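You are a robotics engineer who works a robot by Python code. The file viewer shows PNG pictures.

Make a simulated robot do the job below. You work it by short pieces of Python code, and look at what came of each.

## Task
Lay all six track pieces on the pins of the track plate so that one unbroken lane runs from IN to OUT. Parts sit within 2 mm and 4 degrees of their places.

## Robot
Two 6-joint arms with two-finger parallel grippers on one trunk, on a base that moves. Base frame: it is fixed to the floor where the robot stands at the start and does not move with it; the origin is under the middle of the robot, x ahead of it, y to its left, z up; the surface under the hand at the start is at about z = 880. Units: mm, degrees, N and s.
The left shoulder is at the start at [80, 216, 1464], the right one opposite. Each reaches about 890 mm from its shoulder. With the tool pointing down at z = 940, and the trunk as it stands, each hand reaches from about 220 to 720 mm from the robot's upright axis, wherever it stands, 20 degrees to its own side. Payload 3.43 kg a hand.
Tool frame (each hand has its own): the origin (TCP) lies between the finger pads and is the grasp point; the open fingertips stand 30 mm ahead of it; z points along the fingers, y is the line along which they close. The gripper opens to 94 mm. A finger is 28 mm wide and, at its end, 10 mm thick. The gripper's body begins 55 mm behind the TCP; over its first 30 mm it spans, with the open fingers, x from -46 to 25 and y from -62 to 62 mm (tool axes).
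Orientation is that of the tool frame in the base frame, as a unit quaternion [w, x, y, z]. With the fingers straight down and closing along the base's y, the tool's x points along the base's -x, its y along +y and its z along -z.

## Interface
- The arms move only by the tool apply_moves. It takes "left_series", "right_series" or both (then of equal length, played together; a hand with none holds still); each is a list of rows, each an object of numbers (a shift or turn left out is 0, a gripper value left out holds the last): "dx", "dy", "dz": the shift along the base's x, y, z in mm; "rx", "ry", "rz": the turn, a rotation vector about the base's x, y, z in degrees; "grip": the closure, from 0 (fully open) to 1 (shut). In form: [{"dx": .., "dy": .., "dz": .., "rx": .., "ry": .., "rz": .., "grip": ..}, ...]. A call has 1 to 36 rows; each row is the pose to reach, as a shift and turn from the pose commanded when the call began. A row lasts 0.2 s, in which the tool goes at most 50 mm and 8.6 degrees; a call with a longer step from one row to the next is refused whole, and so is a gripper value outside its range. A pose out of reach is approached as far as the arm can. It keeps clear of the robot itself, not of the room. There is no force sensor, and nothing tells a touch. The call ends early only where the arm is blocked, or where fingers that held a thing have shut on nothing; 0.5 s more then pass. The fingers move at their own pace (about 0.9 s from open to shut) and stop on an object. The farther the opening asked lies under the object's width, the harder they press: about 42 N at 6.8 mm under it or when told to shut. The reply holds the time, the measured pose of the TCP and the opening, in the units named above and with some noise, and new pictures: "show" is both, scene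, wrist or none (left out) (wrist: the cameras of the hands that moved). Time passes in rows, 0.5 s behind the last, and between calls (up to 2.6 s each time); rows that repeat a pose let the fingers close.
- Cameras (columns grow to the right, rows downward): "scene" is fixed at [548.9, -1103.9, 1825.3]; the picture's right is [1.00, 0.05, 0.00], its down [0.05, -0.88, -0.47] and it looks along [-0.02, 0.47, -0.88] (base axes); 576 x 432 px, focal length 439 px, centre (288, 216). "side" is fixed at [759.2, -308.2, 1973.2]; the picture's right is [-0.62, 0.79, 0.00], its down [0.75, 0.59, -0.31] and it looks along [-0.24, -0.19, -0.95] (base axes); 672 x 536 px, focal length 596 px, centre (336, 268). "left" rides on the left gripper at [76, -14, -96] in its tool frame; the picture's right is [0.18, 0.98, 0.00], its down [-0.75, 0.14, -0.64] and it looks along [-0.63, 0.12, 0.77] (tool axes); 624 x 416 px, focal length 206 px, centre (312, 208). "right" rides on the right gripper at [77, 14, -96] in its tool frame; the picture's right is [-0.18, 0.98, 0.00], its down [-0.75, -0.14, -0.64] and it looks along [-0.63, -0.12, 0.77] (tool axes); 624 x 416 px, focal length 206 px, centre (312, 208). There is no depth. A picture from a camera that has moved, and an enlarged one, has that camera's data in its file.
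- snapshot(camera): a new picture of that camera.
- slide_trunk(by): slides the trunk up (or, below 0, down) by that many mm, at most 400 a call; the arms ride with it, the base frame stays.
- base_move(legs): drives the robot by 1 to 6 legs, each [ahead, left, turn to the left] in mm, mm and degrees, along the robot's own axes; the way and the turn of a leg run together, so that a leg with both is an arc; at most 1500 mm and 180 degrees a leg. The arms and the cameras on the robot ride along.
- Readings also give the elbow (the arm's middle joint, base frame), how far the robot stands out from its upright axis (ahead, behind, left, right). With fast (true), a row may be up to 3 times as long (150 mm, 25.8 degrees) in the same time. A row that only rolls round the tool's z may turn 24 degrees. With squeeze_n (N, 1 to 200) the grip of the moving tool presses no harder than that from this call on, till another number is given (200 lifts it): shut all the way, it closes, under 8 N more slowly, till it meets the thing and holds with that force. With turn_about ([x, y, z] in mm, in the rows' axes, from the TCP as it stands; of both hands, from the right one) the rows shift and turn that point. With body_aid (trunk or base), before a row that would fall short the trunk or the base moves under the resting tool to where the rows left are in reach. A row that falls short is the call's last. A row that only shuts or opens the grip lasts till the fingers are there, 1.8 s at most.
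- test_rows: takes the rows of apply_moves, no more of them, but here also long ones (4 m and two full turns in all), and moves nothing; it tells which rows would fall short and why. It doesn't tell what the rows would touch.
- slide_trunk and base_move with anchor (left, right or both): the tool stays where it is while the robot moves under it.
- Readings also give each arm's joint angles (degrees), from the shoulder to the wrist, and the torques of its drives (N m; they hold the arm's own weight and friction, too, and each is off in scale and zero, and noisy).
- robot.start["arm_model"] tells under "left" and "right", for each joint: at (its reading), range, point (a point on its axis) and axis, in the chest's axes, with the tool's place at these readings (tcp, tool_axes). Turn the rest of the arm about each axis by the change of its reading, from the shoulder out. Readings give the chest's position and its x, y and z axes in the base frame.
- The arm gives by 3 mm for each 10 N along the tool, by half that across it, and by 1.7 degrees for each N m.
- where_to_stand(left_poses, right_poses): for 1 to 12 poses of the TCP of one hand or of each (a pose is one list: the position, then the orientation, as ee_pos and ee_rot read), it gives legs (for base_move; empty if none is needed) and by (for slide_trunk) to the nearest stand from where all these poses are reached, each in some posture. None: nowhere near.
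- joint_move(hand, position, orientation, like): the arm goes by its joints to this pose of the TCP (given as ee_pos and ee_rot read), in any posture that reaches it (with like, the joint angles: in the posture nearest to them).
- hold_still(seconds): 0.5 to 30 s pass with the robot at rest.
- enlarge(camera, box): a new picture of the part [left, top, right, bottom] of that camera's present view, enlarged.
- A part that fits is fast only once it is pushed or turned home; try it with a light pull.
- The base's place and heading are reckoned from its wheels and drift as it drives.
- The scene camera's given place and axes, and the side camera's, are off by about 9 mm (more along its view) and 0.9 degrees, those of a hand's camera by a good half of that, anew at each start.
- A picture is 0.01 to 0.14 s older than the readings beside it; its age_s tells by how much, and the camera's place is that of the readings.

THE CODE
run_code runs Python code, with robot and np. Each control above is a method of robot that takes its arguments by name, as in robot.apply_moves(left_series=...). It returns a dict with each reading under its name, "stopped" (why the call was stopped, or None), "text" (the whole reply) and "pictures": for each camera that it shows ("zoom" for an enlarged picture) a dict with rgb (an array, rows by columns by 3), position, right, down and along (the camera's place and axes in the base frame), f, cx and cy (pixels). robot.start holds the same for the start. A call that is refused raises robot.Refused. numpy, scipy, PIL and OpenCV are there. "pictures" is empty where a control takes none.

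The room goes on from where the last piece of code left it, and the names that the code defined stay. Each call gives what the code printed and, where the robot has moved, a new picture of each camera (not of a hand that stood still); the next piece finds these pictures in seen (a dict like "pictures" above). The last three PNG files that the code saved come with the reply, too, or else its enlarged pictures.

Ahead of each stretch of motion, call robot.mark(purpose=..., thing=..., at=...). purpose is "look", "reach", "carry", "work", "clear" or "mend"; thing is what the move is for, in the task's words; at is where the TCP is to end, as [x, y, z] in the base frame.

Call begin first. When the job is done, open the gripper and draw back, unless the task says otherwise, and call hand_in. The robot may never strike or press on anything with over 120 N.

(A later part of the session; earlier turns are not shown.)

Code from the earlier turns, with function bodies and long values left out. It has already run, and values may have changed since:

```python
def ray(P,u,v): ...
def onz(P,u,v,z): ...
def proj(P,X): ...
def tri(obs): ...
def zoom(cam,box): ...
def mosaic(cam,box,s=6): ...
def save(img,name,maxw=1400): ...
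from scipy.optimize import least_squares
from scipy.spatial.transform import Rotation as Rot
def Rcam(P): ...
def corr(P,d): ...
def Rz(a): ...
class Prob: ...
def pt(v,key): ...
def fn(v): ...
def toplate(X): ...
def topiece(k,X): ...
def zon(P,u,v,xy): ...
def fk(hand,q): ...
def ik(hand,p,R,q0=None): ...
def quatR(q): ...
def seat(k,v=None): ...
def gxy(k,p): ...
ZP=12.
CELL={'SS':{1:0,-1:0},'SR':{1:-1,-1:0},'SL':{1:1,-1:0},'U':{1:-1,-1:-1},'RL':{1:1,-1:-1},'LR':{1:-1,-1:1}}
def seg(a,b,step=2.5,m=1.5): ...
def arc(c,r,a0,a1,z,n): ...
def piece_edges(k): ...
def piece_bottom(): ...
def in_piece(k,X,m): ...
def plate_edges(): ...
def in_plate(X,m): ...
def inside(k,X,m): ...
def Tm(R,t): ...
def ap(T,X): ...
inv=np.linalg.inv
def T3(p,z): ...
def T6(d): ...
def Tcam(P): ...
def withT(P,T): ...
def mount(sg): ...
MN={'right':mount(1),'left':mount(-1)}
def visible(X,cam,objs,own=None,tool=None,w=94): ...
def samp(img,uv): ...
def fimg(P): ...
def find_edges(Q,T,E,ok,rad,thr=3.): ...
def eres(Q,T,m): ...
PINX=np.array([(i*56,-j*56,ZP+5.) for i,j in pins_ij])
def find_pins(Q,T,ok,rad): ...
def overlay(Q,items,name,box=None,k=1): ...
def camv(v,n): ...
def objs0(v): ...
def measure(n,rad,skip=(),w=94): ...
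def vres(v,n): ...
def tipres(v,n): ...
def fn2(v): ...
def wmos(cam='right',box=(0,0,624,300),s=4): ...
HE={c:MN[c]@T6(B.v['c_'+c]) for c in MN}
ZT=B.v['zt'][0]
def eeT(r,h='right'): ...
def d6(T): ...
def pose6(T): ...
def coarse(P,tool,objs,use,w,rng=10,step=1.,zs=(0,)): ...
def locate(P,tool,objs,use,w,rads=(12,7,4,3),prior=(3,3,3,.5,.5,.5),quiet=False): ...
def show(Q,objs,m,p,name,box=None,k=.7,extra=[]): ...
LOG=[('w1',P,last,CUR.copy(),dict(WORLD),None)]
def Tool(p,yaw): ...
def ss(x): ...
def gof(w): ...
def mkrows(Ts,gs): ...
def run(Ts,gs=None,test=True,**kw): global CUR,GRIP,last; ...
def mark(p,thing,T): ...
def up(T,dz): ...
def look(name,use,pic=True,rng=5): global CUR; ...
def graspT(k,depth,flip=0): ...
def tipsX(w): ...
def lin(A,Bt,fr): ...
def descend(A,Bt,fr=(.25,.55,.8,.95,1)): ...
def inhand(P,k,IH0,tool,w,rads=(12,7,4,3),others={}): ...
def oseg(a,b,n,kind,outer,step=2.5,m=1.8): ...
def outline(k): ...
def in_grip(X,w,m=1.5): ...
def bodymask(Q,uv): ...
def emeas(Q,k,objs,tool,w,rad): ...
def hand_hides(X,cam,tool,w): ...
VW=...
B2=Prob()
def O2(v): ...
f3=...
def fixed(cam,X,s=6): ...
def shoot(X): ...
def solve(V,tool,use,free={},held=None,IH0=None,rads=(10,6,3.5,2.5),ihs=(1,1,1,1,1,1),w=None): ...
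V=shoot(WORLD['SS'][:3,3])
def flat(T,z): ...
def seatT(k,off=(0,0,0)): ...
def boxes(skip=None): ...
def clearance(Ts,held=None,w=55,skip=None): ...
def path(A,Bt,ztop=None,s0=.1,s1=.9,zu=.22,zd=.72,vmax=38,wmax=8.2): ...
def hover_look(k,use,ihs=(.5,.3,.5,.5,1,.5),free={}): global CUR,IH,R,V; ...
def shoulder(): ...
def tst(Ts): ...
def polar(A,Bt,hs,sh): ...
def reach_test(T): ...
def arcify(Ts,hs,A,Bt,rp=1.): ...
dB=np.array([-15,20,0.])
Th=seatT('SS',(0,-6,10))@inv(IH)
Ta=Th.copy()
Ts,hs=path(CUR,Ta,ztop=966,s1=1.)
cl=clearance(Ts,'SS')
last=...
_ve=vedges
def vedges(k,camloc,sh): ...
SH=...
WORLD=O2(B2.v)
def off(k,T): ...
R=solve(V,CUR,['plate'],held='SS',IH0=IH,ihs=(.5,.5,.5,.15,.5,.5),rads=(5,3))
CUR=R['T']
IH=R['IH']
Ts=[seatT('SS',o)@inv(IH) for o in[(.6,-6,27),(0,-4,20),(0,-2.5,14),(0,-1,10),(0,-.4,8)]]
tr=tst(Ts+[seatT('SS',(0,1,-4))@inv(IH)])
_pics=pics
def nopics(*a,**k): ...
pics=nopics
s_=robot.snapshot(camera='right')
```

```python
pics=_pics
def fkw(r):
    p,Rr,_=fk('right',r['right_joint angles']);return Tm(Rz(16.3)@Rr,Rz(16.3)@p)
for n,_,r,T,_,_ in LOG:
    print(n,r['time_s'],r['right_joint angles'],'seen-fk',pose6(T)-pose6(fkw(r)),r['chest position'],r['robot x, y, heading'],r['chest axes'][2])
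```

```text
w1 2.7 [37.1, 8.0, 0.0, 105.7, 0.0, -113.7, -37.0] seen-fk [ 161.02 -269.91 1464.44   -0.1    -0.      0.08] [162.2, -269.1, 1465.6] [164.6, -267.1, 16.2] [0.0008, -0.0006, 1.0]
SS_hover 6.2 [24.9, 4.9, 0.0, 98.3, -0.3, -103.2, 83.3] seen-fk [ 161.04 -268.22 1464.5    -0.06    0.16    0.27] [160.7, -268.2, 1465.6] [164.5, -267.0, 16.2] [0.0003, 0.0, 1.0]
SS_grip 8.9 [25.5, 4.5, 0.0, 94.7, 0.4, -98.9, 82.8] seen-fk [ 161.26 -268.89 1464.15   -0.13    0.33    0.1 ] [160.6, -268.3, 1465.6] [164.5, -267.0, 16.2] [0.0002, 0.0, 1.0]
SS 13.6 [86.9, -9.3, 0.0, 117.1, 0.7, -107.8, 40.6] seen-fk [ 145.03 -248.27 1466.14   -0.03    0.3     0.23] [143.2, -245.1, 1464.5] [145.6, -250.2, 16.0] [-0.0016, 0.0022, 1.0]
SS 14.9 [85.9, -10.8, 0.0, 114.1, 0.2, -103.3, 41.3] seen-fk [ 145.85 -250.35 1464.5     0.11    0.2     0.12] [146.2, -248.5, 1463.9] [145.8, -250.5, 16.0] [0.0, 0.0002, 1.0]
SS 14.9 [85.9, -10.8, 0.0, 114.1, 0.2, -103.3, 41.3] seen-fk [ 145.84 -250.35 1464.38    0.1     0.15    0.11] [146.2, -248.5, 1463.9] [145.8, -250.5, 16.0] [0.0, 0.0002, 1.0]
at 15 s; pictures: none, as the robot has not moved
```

```python
Ts=[seatT('SS',o)@inv(IH) for o in[(.4,-.8,6.8),(0,0,6.3),(0,0,5),(0,0,3),(0,0,1),(0,0,-1),(0,0,-2)]]
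run(Ts);hover_look('SS',['plate'],ihs=(.3,.2,.3,.1,.5,.3))
```

```text
7 rows; stopped None t 16.4 aim [ 382.98 -700.07  925.      0.55    0.13 -110.99] ee [ 381.2  -699.6   927.1     0.19   -0.28 -111.51] w 54.6 
 q [85.7, -11.3, 0.0, 113.4, 0.3, -102.2, 42.0] tq [-0.68, 2.86, 0.86, 5.76, 0.3, -0.05, -0.05] trunk [-796.0, 44.0]
 fit {'w:plate': (13, 1.46), 'w:SS': (152, 0.61), 'scene:SS': (127, 0.32), 'side:SS': (41, 0.51)} pins [0.1 0.1 0.2 0.1 0. ]
   t [ 0.88 -0.47 -0.49 -0.27 -0.18  0.17] sd [0.05 0.05 0.14 0.07 0.05 0.02]
   ih [-0.16 -0.03 -0.05  0.07  0.09 -0.06] sd [0.1  0.05 0.14 0.11 0.2  0.06]
 tool minus aim [ 0.37  0.48  2.5  -0.27 -0.19 -0.17] minus reading [ 2.59 -1.18  0.6   0.06  0.27  0.41]
 piece off its seat (plate axes) [0.32 0.63 0.45] [-0.1  -0.35 -0.23] tool in piece [ 0.52  0.27 35.62 -0.39  0.39  0.02]
at 16 s; pictures: scene, right, side, b.png, c.png, a.png
```

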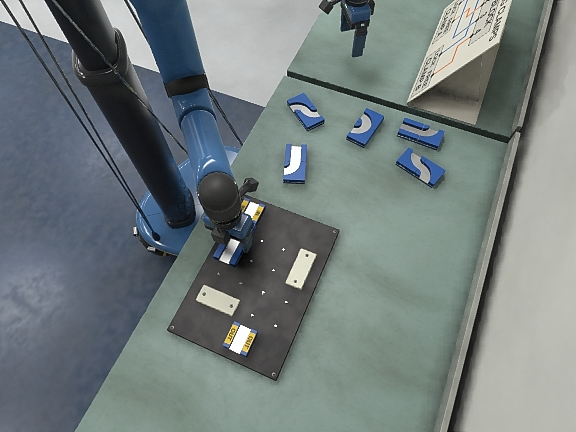

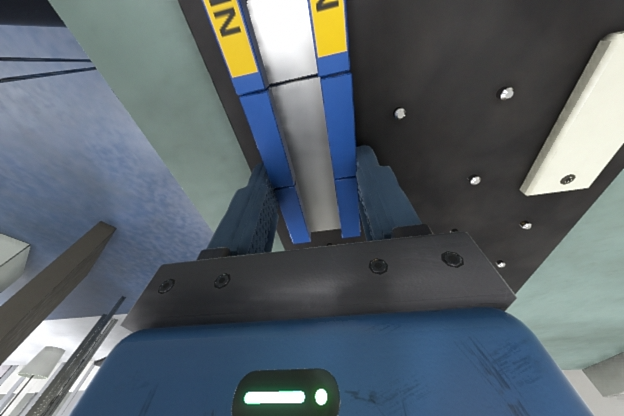

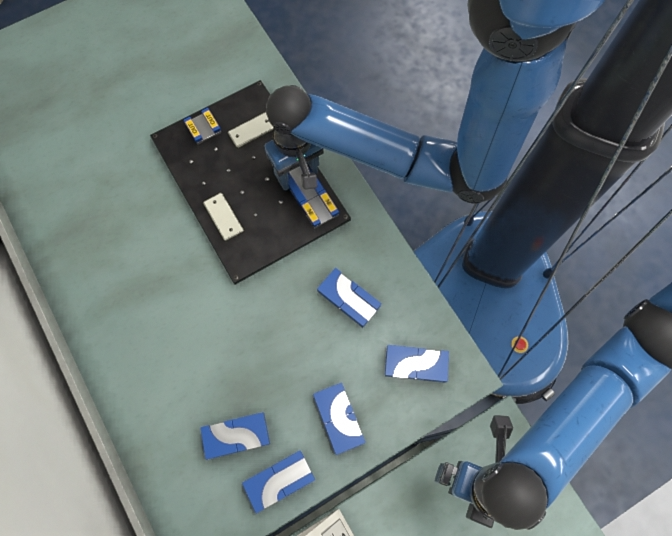

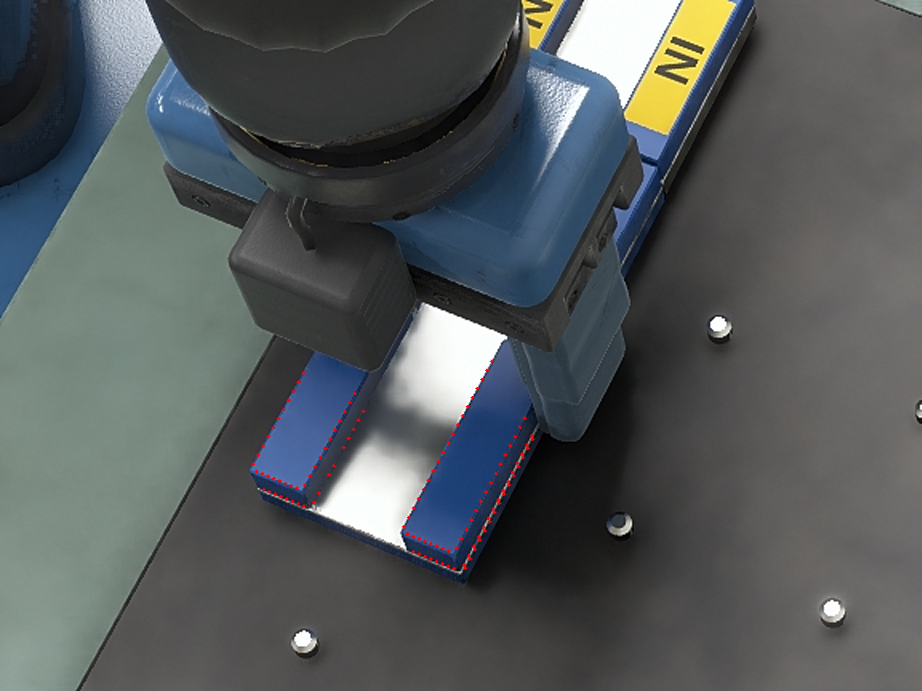

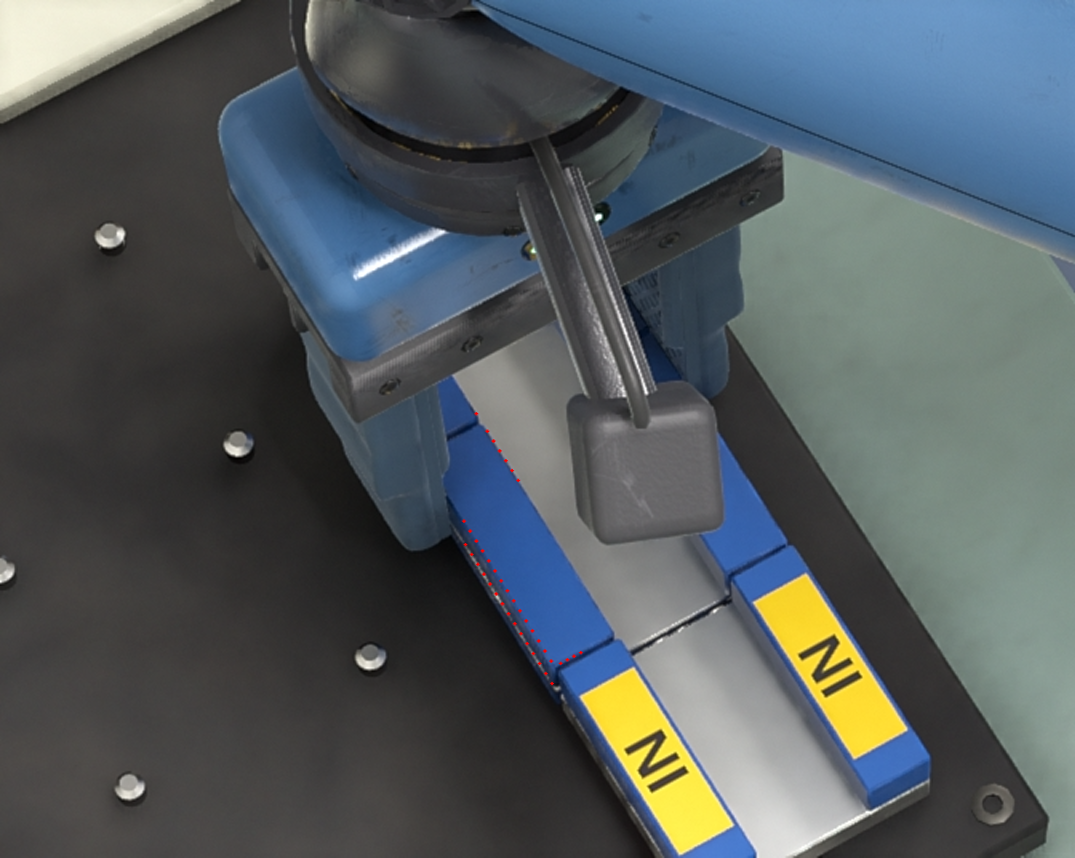

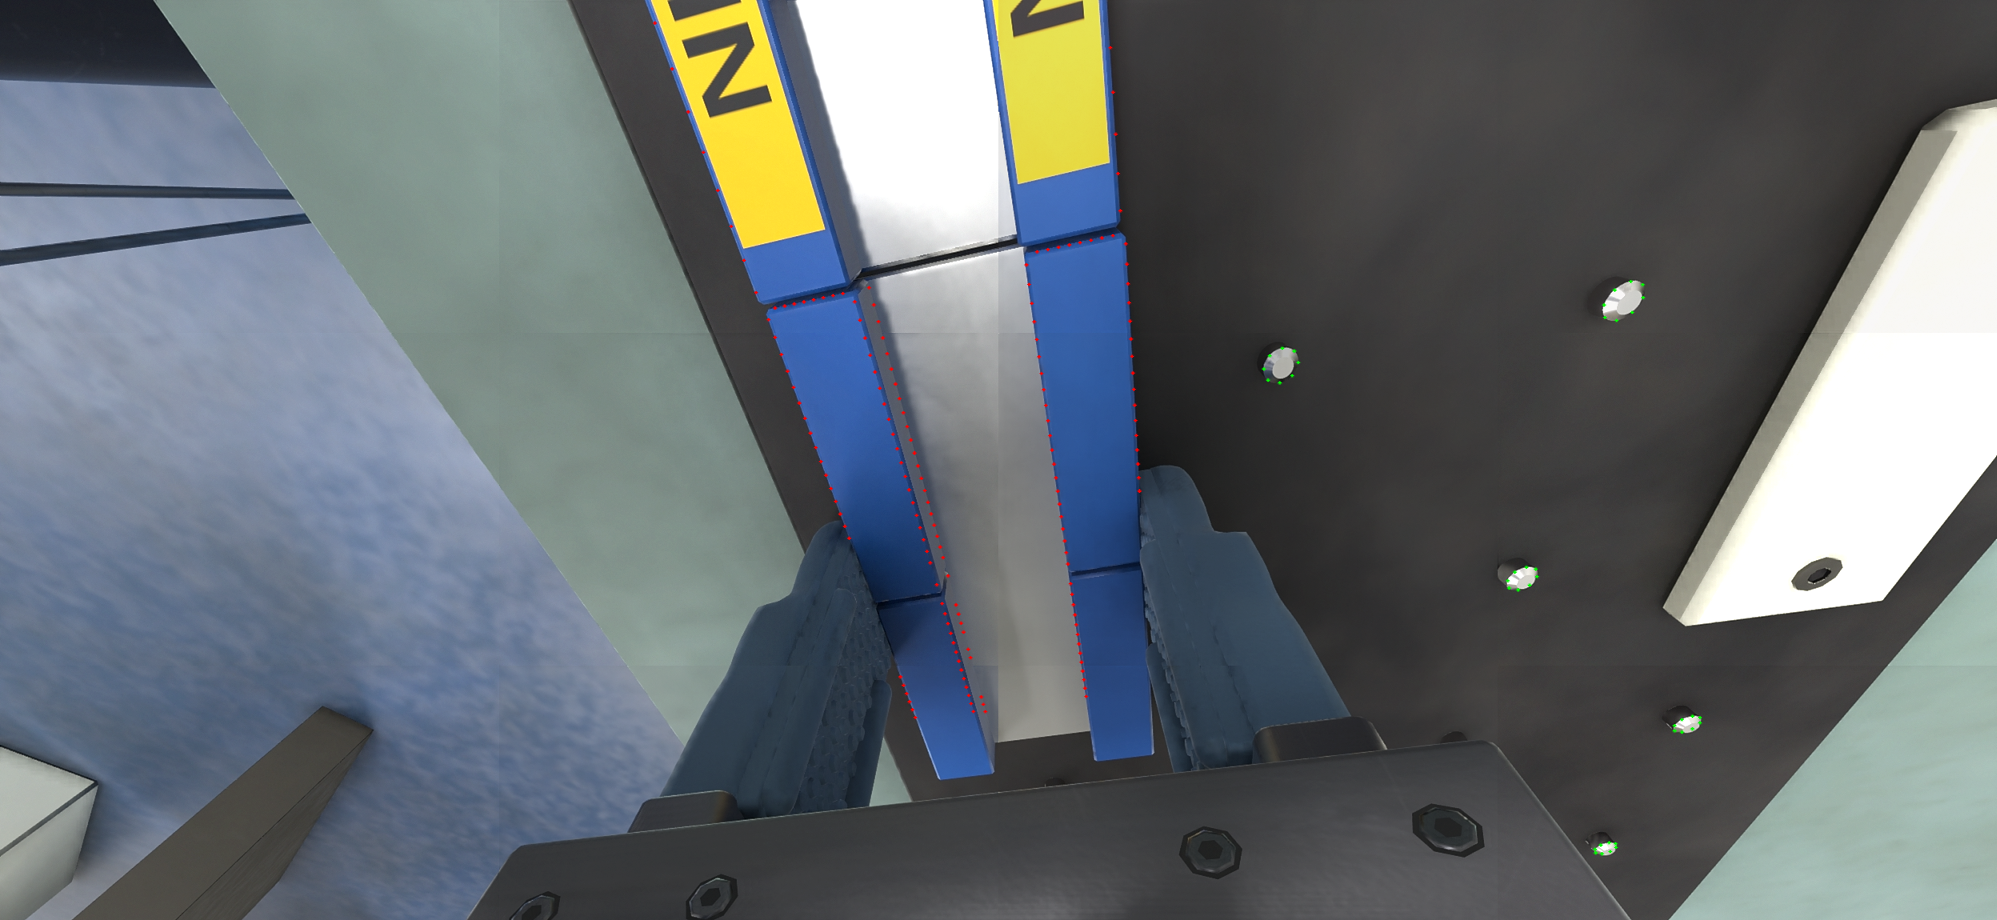

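```python
NAME={'SS':'straight track piece','SR':'straight-then-right track piece','SL':'straight-then-left track piece','U':'U-turn track piece','RL':'right-left S-bend track piece','LR':'left-right S-bend track piece'}
WORLD['SS']=flat(R['O']['SS'],ZT+ZP+.3)
ACT=CUR.copy();CUR=up(CUR,-2.5)
Tg=graspT('SR',8.5);Th=up(Tg,19)
for rp in(-3,-4,-6,-9):
    Ts,hs=path(ACT,Th,ztop=962);Ts=arcify(Ts,hs,ACT,Th,rp)
    tr=tst([ACT]+Ts+[Tg,up(Tg,-3)]);print(rp,tr)
    if tr.startswith('every'): break
print(clearance(Ts,None,68));print([np.round(np.linalg.norm(a[:3,3]-b[:3,3])) for a,b in zip(Ts[1:],Ts)])
def release(k,ACT,w):
    mark('clear',NAME[k],ACT);run([up(ACT,-.5),up(ACT,-.5)],[None,gof(w)])
if tr.startswith('every'):
    release('SS',ACT,68)
    mark('reach',NAME['SR'],Tg)
    run(Ts,[gof(68+(27-68)*ss((x-.15)/.6)) for x in hs])
```

```text
-3 right hand would fall short: row 10, 11, 12, 13, 14, 15, 16 (row 10: the arm would meet the robot's body; short by 34.0 mm and 2.0 degrees; another posture of the arm reaches the last pose; with body_aid the robot looks for a place from which the rows are in reach)
-4 every row is in reach
[(4.2, 'plate'), (6.1, 'SS'), (10.8, 'SS'), (21.7, 'SS'), (21.7, 'SS'), (22.0, 'port'), (23.6, 'port'), (34.1, 'SR'), (34.1, 'SR'), (30.8, 'SR'), (21.1, 'SR'), (13.2, 'SR'), (10.5, 'SR')]
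[np.float64(15.0), np.float64(28.0), np.float64(40.0), np.float64(40.0), np.float64(40.0), np.float64(40.0), np.float64(39.0), np.float64(40.0), np.float64(36.0), np.float64(21.0), np.float64(8.0), np.float64(3.0)]
2 rows; stopped None t 17.5 aim [ 383.35 -699.59  927.      0.28   -0.06 -111.16] ee [ 382.1  -698.6   925.6     0.09    0.06 -111.44] w 67.7 
 q [85.4, -11.3, 0.0, 113.2, 0.0, -102.1, 42.2] tq [-0.48, 4.32, 0.33, 7.76, -0.24, 0.12, -0.01] trunk [-796.0, 44.0]
13 rows; stopped None t 20.4 aim [ 495.43 -453.06  938.44   -0.      0.    -91.34] ee [ 495.5  -451.9   937.3     0.17    0.32  -91.95] w 27.4 
 q [21.2, -22.5, 0.0, 124.0, 0.2, -101.8, 86.8] tq [0.07, 1.74, 0.17, 8.23, -0.05, 0.07, -0.01] trunk [-796.0, 44.0]
at 20 s; pictures: scene, right, side
```

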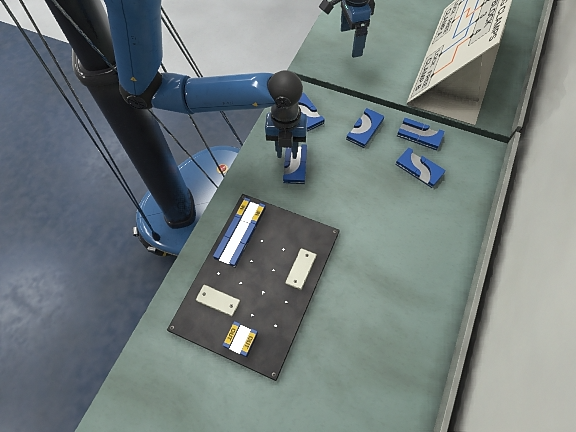

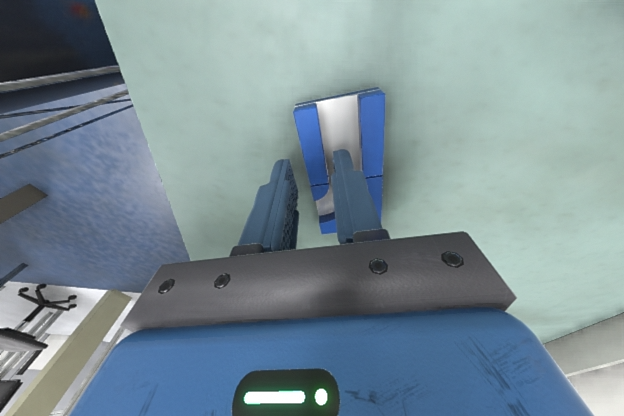

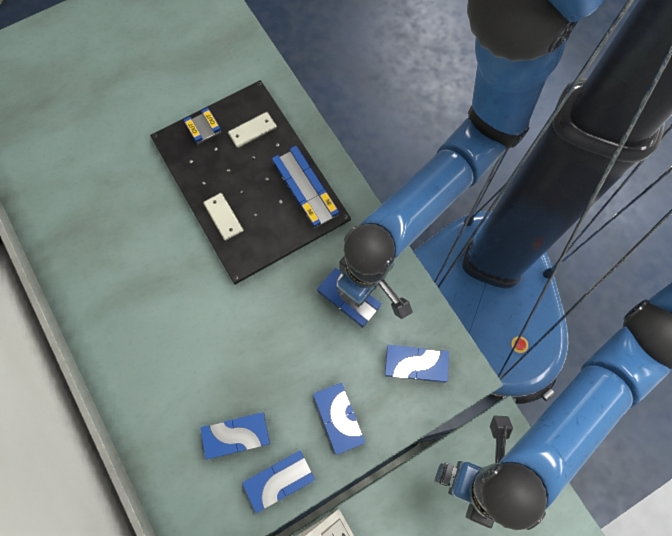

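```python
def pick_look(k,use):
    global CUR,R,V
    V=shoot(WORLD[k][:3,3]);w=last['right_gripper_width'];aim=CUR.copy()
    t1=CUR.copy();t1[:3,3]+=coarse(V['w'],t1,WORLD,use,w,4,.5,(-2,-1,0,1,2))
    R=solve(V,t1,use,free={k:(.1,.1,.03,.03,.03,.05)});CUR=R['T'];WORLD[k]=flat(R['O'][k],ZT)
    print(' tool minus aim',pose6(CUR)-pose6(aim),'tool in piece',pose6(inv(WORLD[k])@CUR),'seen-fk',pose6(CUR)-pose6(fkw(last)))
    LOG.append((k+'_hover',V,last,CUR.copy(),dict(WORLD),None));pics(R,[300,0,2200,1100],.8,[(ap(CUR,tipsX(w)),(255,255,0))])
def check(ks,pic=False):
    c=ap(WORLD['plate'],[84,-84,20])
    for k in ks:
        Qs=[fixed(cam,WORLD[k][:3,3]) for cam in('scene','side')];d=np.zeros(6)
        for rad in(5,3,2.5):
            O={**WORLD,k:WORLD[k]@T6(d)};ms=[emeas(Q,k,O,CUR,last['right_gripper_width'],rad)[0] for Q in Qs]
            r=least_squares(lambda d:np.concatenate([eres(Q,WORLD[k]@T6(d),m)*m[:,7] for Q,m in zip(Qs,ms)]+[d/2]),d,loss='cauchy');d=r.x
        print(k,'off seat',off(k,WORLD[k]@T6(d)),[(len(m),round(float(np.median(abs(eres(Q,WORLD[k]@T6(d),m)))),2)) for Q,m in zip(Qs,ms) if len(m)])
check(['SS'])
pick_look('SR',['SR','plate','SS','U'])
```

```text
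SS off seat [ 0.36  0.33  0.4  -0.45 -0.64 -0.07] [(342, 0.19), (276, 0.46)]
 fit {'w:SR': (152, 0.28), 'scene:SR': (210, 0.25), 'side:SR': (149, 0.32)} pins []
   t [-0.22 -0.1  -0.69 -0.17  0.54  0.14] sd [0.16 0.21 0.16 0.27 0.19 0.07]
   SR [ 0.02 -0.04  0.02  0.   -0.02 -0.02] sd [0.05 0.04 0.03 0.03 0.03 0.04]
 tool minus aim [-1.11  0.79 -1.31  0.54 -0.18 -0.14] tool in piece [-15.76 -21.34  57.69   0.17   0.54  -0.12] seen-fk [ 144.92 -250.34 1463.78    0.32   -0.44    0.18]
at 20 s; pictures: b.png, c.png, a.png
```

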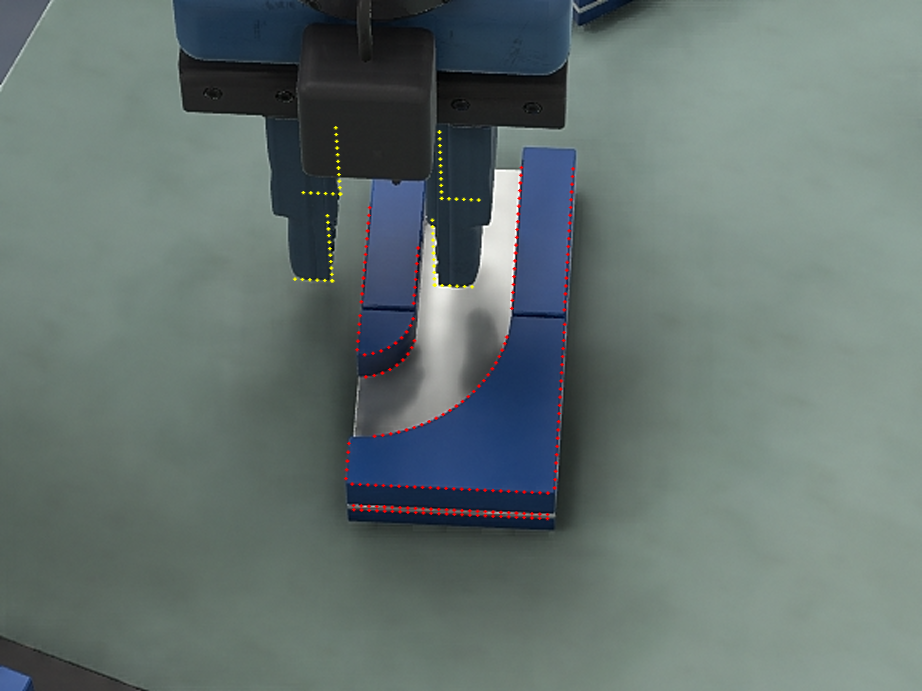

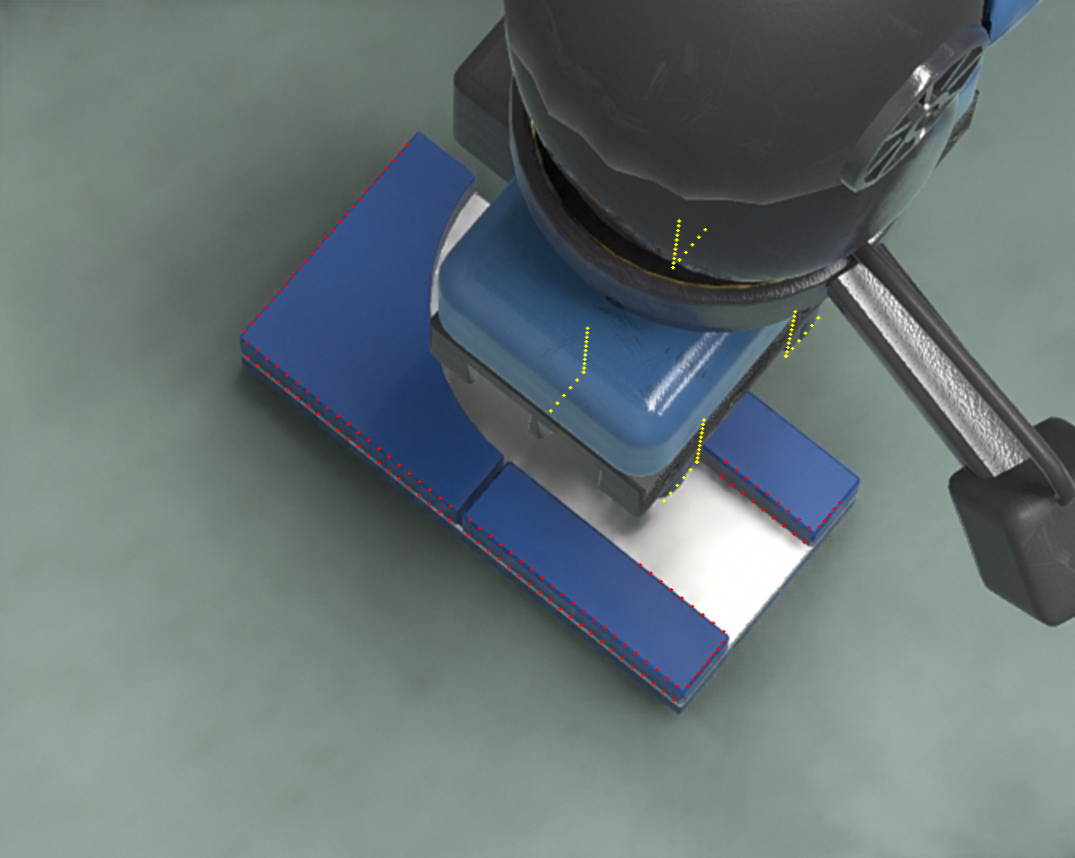

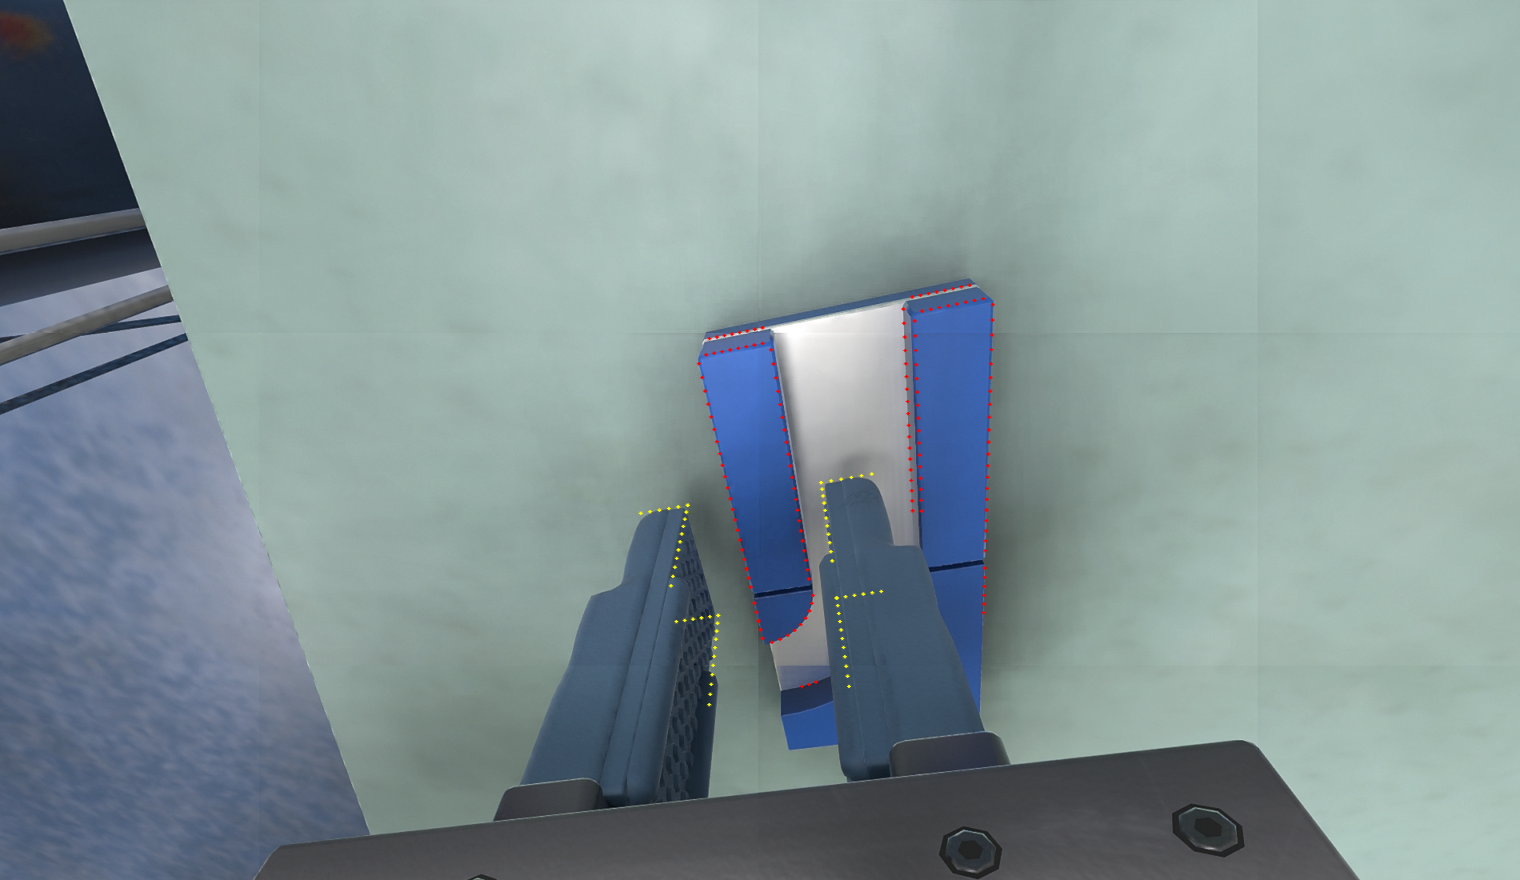

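```python
OFF=np.array([145.8,-250.35,1464.4])
def fkT(r=None):
    T=fkw(last if r is None else r);return Tm(Rz(.13)@T[:3,:3]@Rot.from_rotvec([np.radians(.2),0,0]).as_matrix(),T[:3,3]+OFF)
import inspect
_add=Prob.add
def add2(s,k,val,sig=None,mu=None): _add(s,k,val,[2,2,2,.1,.1,.15] if k=='t' else sig,mu)
Prob.add=add2
R=solve(V,fkT(),['SR'],rads=(8,5,3,2.5));CUR=R['T'];print(pose6(inv(WORLD['SR'])@CUR))
Tg=graspT('SR',8.7)
run(descend(CUR,Tg))
dz=fkT()[2,3]-Tg[2,3];print(pose6(fkT())-pose6(Tg))
if dz<1.5:
    run([Tg],[1.])
def grip_look(k,use):
    global CUR,IH,R,V
    V=shoot(WORLD[k][:3,3]);aim=CUR.copy()
    R=solve(V,fkT(),use,held=k,IH0=inv(fkT())@WORLD[k],ihs=(1,1,.7,.5,.5,1));CUR=R['T'];IH=R['IH']
    print(' tool minus aim',pose6(CUR)-pose6(aim),'moved on table',d6(inv(WORLD[k])@R['O'][k]),'tool in piece',pose6(inv(IH)))
    LOG.append((k+'_grip',V,last,CUR.copy(),dict(WORLD),IH.copy()));pics(R,[700,100,1800,1000],1.)
grip_look('SR',[])
```

```text
fit {'w:SR': (152, 0.38)} pins []
   t [ 0.12 -0.46  0.41 -0.09  0.23  0.02] sd [0.15 0.1  0.12 0.13 0.19 0.06]
[-15.9  -20.93  57.9   -0.37   0.44  -0.19]
5 rows; stopped None t 21.8 aim [ 495.4  -453.07  919.24   -0.      0.    -91.36] ee [ 496.2  -452.8   918.3    -0.65   -0.15  -91.46] w 27.4 
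 q [20.5, -22.9, 0.0, 121.0, -0.6, -97.9, 86.8] tq [0.24, 1.15, 0.66, 7.7, -0.13, 0.04, 0.0] trunk [-796.0, 44.0]
[ 0.2   0.53  0.31 -0.61  0.02  0.41]
1 rows; stopped None t 22.8 aim [ 495.4  -453.07  919.24   -0.      0.    -91.36] ee [ 496.3  -452.8   918.     -0.65   -0.15  -91.46] w 14.0 
 q [20.5, -22.9, 0.0, 121.0, -0.6, -97.9, 86.9] tq [-0.19, 1.21, 0.62, 7.95, -0.01, 0.1, 0.0] trunk [-796.0, 44.0]
 fit {'w:SR': (125, 0.33), 'scene:SR': (179, 0.28), 'side:SR': (120, 0.59)} pins []
   t [-0.13 -0.44  0.28 -0.05  0.01 -0.23] sd [0.1  0.08 0.35 0.1  0.1  0.12]
   ih [-0.08 -0.05  0.54 -0.17 -0.15  0.4 ] sd [0.07 0.08 0.2  0.23 0.22 0.07]
 tool minus aim [-0.24  0.41  0.03 -0.6  -0.02  0.53] moved on table [-0.03 -0.4   0.28 -0.13 -0.14  0.63] tool in piece [-15.49 -20.02  39.54   0.16  -0.46  -0.09]
at 23 s; pictures: scene, right, side, b.png, c.png, a.png
```

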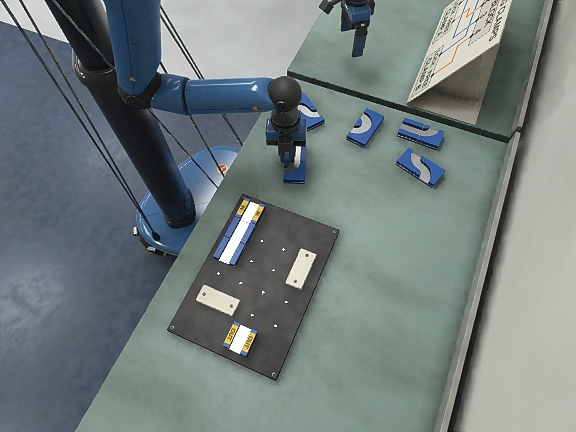

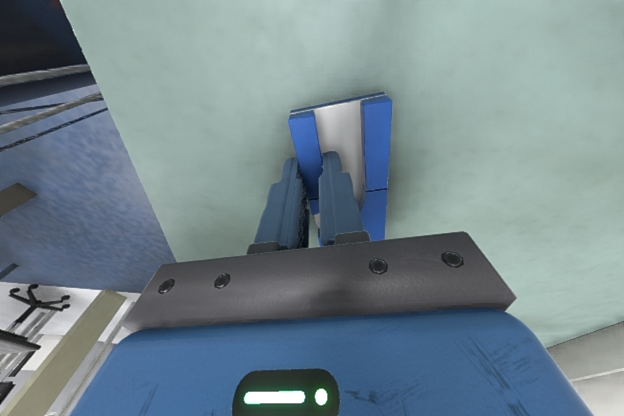

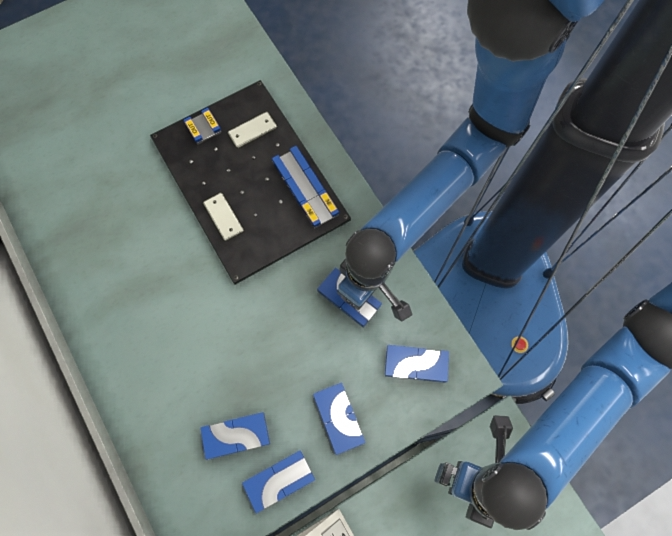

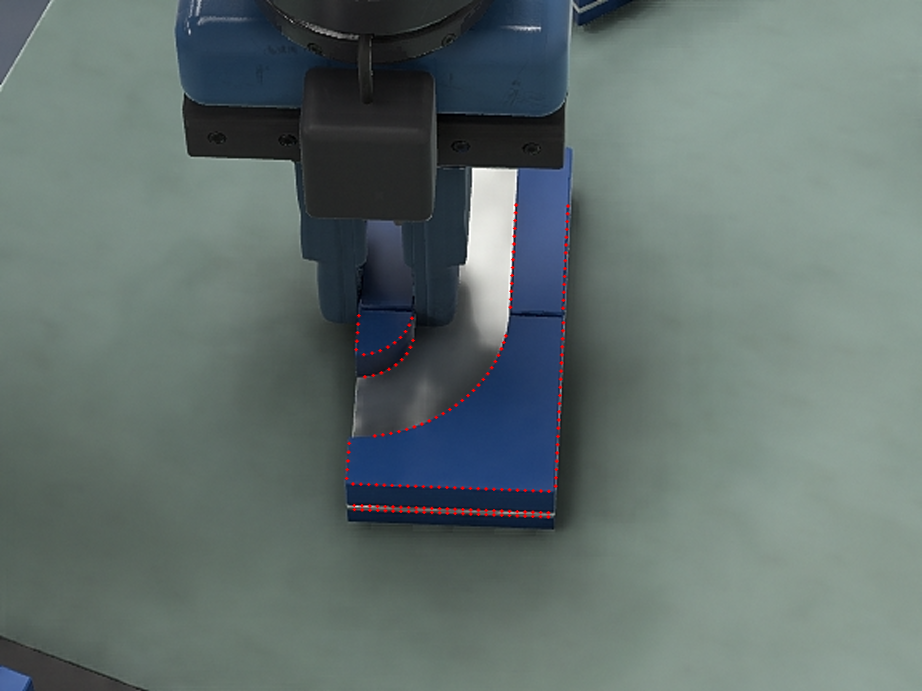

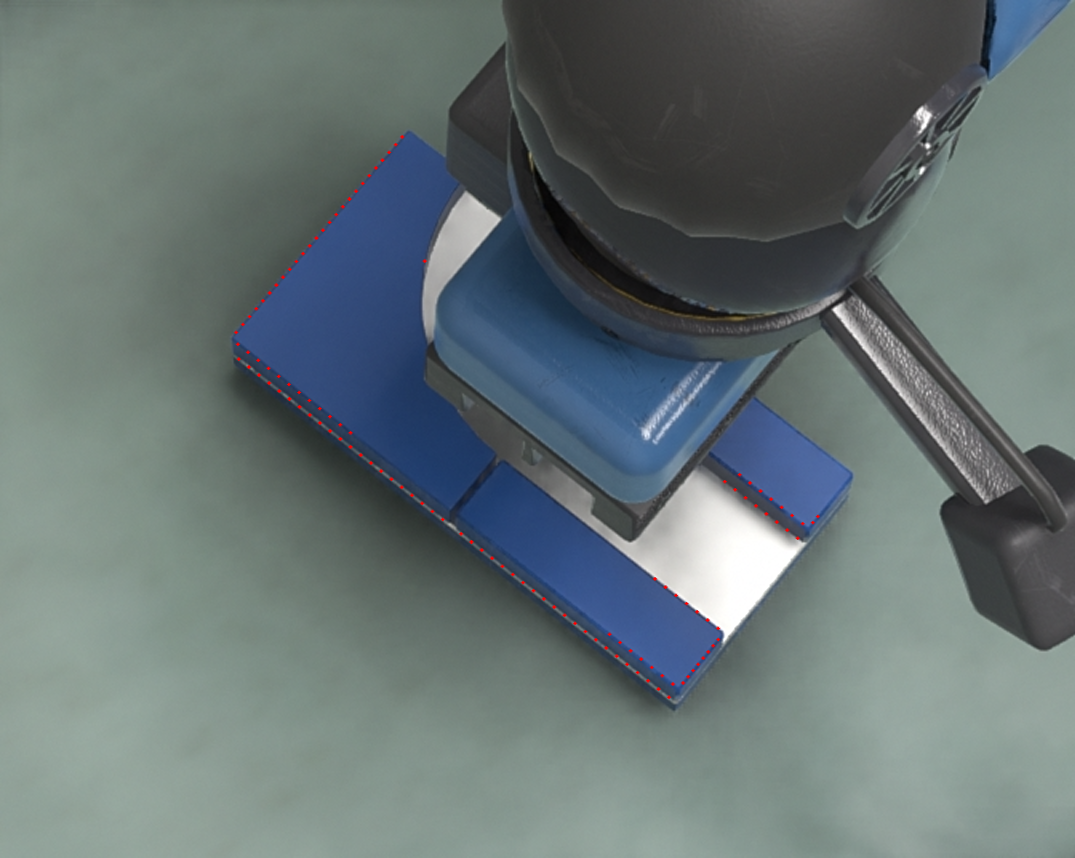

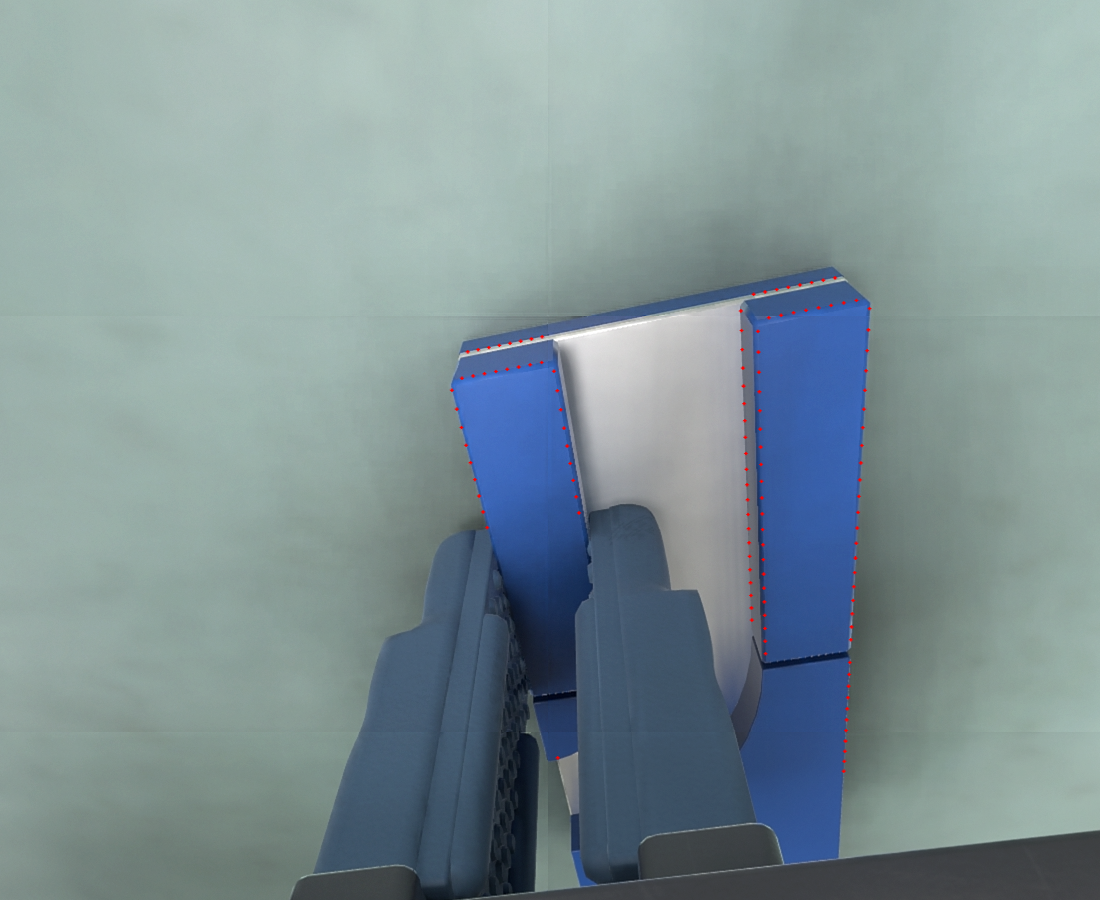

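```python
def steps(Ts):
    A=[CUR]+Ts;return max(np.linalg.norm(a[:3,3]-b[:3,3]) for a,b in zip(A[1:],A))
def carry(k,o,rps=(1,2,3,5,8),ztop=970,minc=3.5,**kw):
    Th=seatT(k,o)@inv(IH)
    for rp in rps:
        Ts,hs=path(CUR,Th,ztop=ztop,**kw);Ts=arcify(Ts,hs,CUR,Th,rp)
        tr=tst(Ts+[seatT(k,(0,0,-3))@inv(IH)])
        if tr.startswith('every'): break
    cl=clearance(Ts,k,last['right_gripper_width']);print(rp,tr,cl,steps(Ts),[round(T[2,3]) for T in Ts])
    if tr.startswith('every') and min(cl)[0]>=minc and steps(Ts)<49:
        mark('carry',NAME[k],seatT(k)@inv(IH));run(Ts)
carry('SR',(4,-1,10.5),s0=.08,s1=.88,zu=.2,zd=.76)
```

```text
2 every row is in reach [(55.5, 'RL'), (55.5, 'RL'), (56.8, 'RL'), (66.1, 'RL'), (74.3, 'plate'), (70.3, 'plate'), (66.2, 'plate'), (62.1, 'plate'), (57.9, 'plate'), (53.7, 'plate'), (49.5, 'plate'), (39.6, 'plate'), (38.0, 'plate'), (38.0, 'plate'), (37.9, 'plate'), (37.9, 'plate'), (34.6, 'pin'), (33.4, 'SS'), (29.8, 'SS'), (26.4, 'SS'), (23.4, 'SS'), (17.7, 'SS'), (5.7, 'SS'), (4.6, 'SS'), (4.6, 'SS')] 24.492290940324484 [926, 942, 964, 970, 970, 970, 970, 970, 970, 970, 970, 970, 970, 970, 970, 970, 970, 970, 970, 970, 970, 966, 953, 944, 941]
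25 rows; stopped None t 28.7 aim [ 451.77 -743.64  941.48    0.48   -0.02   68.95] ee [ 452.1  -741.9   941.8     0.51    0.07   68.08] w 14.0 
 q [77.4, 0.2, 0.0, 104.6, 0.2, -105.2, -129.2] tq [-0.36, 8.1, 0.52, 8.67, -0.16, 0.03, 0.04] trunk [-796.0, 44.0]
at 29 s; pictures: scene, right, side
```

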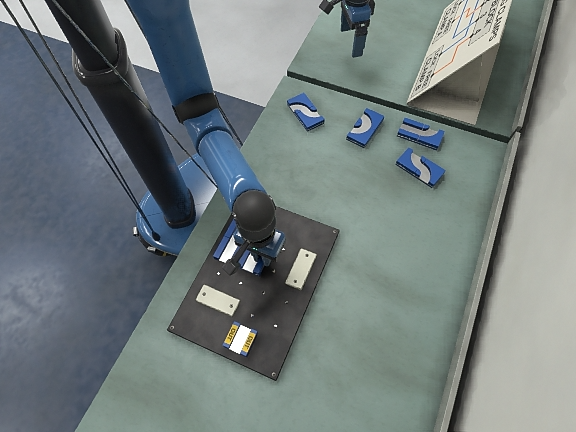

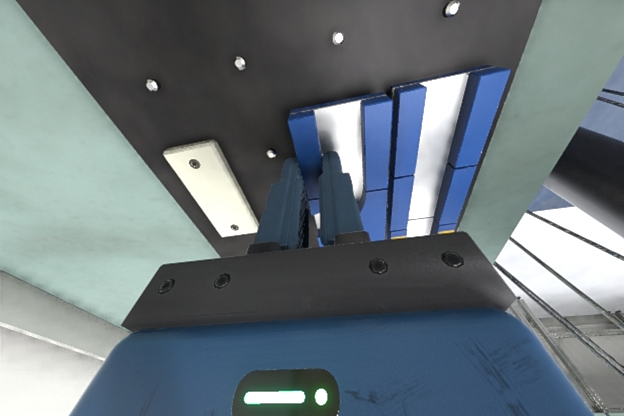

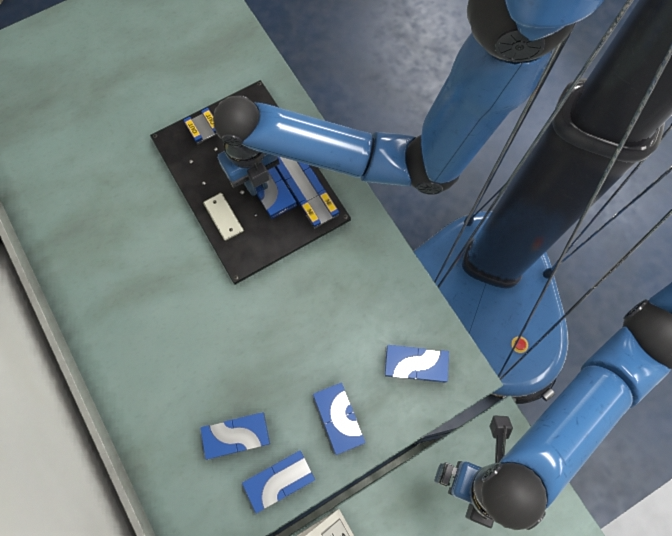

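```python
def hover_look(k,use,ihs=(.5,.3,.5,.5,1,.5),pic=True):
    global CUR,IH,R,V,CMD
    V=shoot((fkT()@IH)[:3,3]);CMD=CUR.copy()
    R=solve(V,fkT(),use,held=k,IH0=IH,ihs=ihs);CUR=R['T'];IH=R['IH']
    print(' tool minus aim',pose6(CUR)-pose6(CMD),'minus fk',pose6(CUR)-pose6(fkT()))
    print(' piece off its seat',off(k,R['O'][k]),'tool in piece',pose6(inv(IH)))
    LOG.append((k,V,last,CUR.copy(),dict(WORLD),IH.copy()))
    pics(R,[0,0,2496,1150],.7) if pic else nopics()
hover_look('SR',['plate'])
```

```text
fit {'w:plate': (2, 1.57), 'w:SR': (121, 0.41), 'scene:SR': (43, 0.57), 'side:SR': (168, 0.31)} pins [1.4 0.  0.2 0.4]
   t [ 0.92  0.29  0.48 -0.19 -0.28 -0.08] sd [0.1  0.1  0.14 0.12 0.13 0.02]
   ih [ 0.28 -0.04 -0.19 -0.61  0.78  0.07] sd [0.08 0.06 0.14 0.22 0.2  0.05]
 tool minus aim [ 1.89 -1.01  0.78  0.21 -0.08 -0.59] minus fk [-0.61 -0.75 -0.49  0.33  0.08  0.08]
 piece off its seat [ 6.32 -0.62 11.15 -0.56 -0.6  -0.52] tool in piece [-16.34 -20.38  39.3    0.77  -1.24  -0.16]
at 29 s; pictures: b.png, c.png, a.png
```

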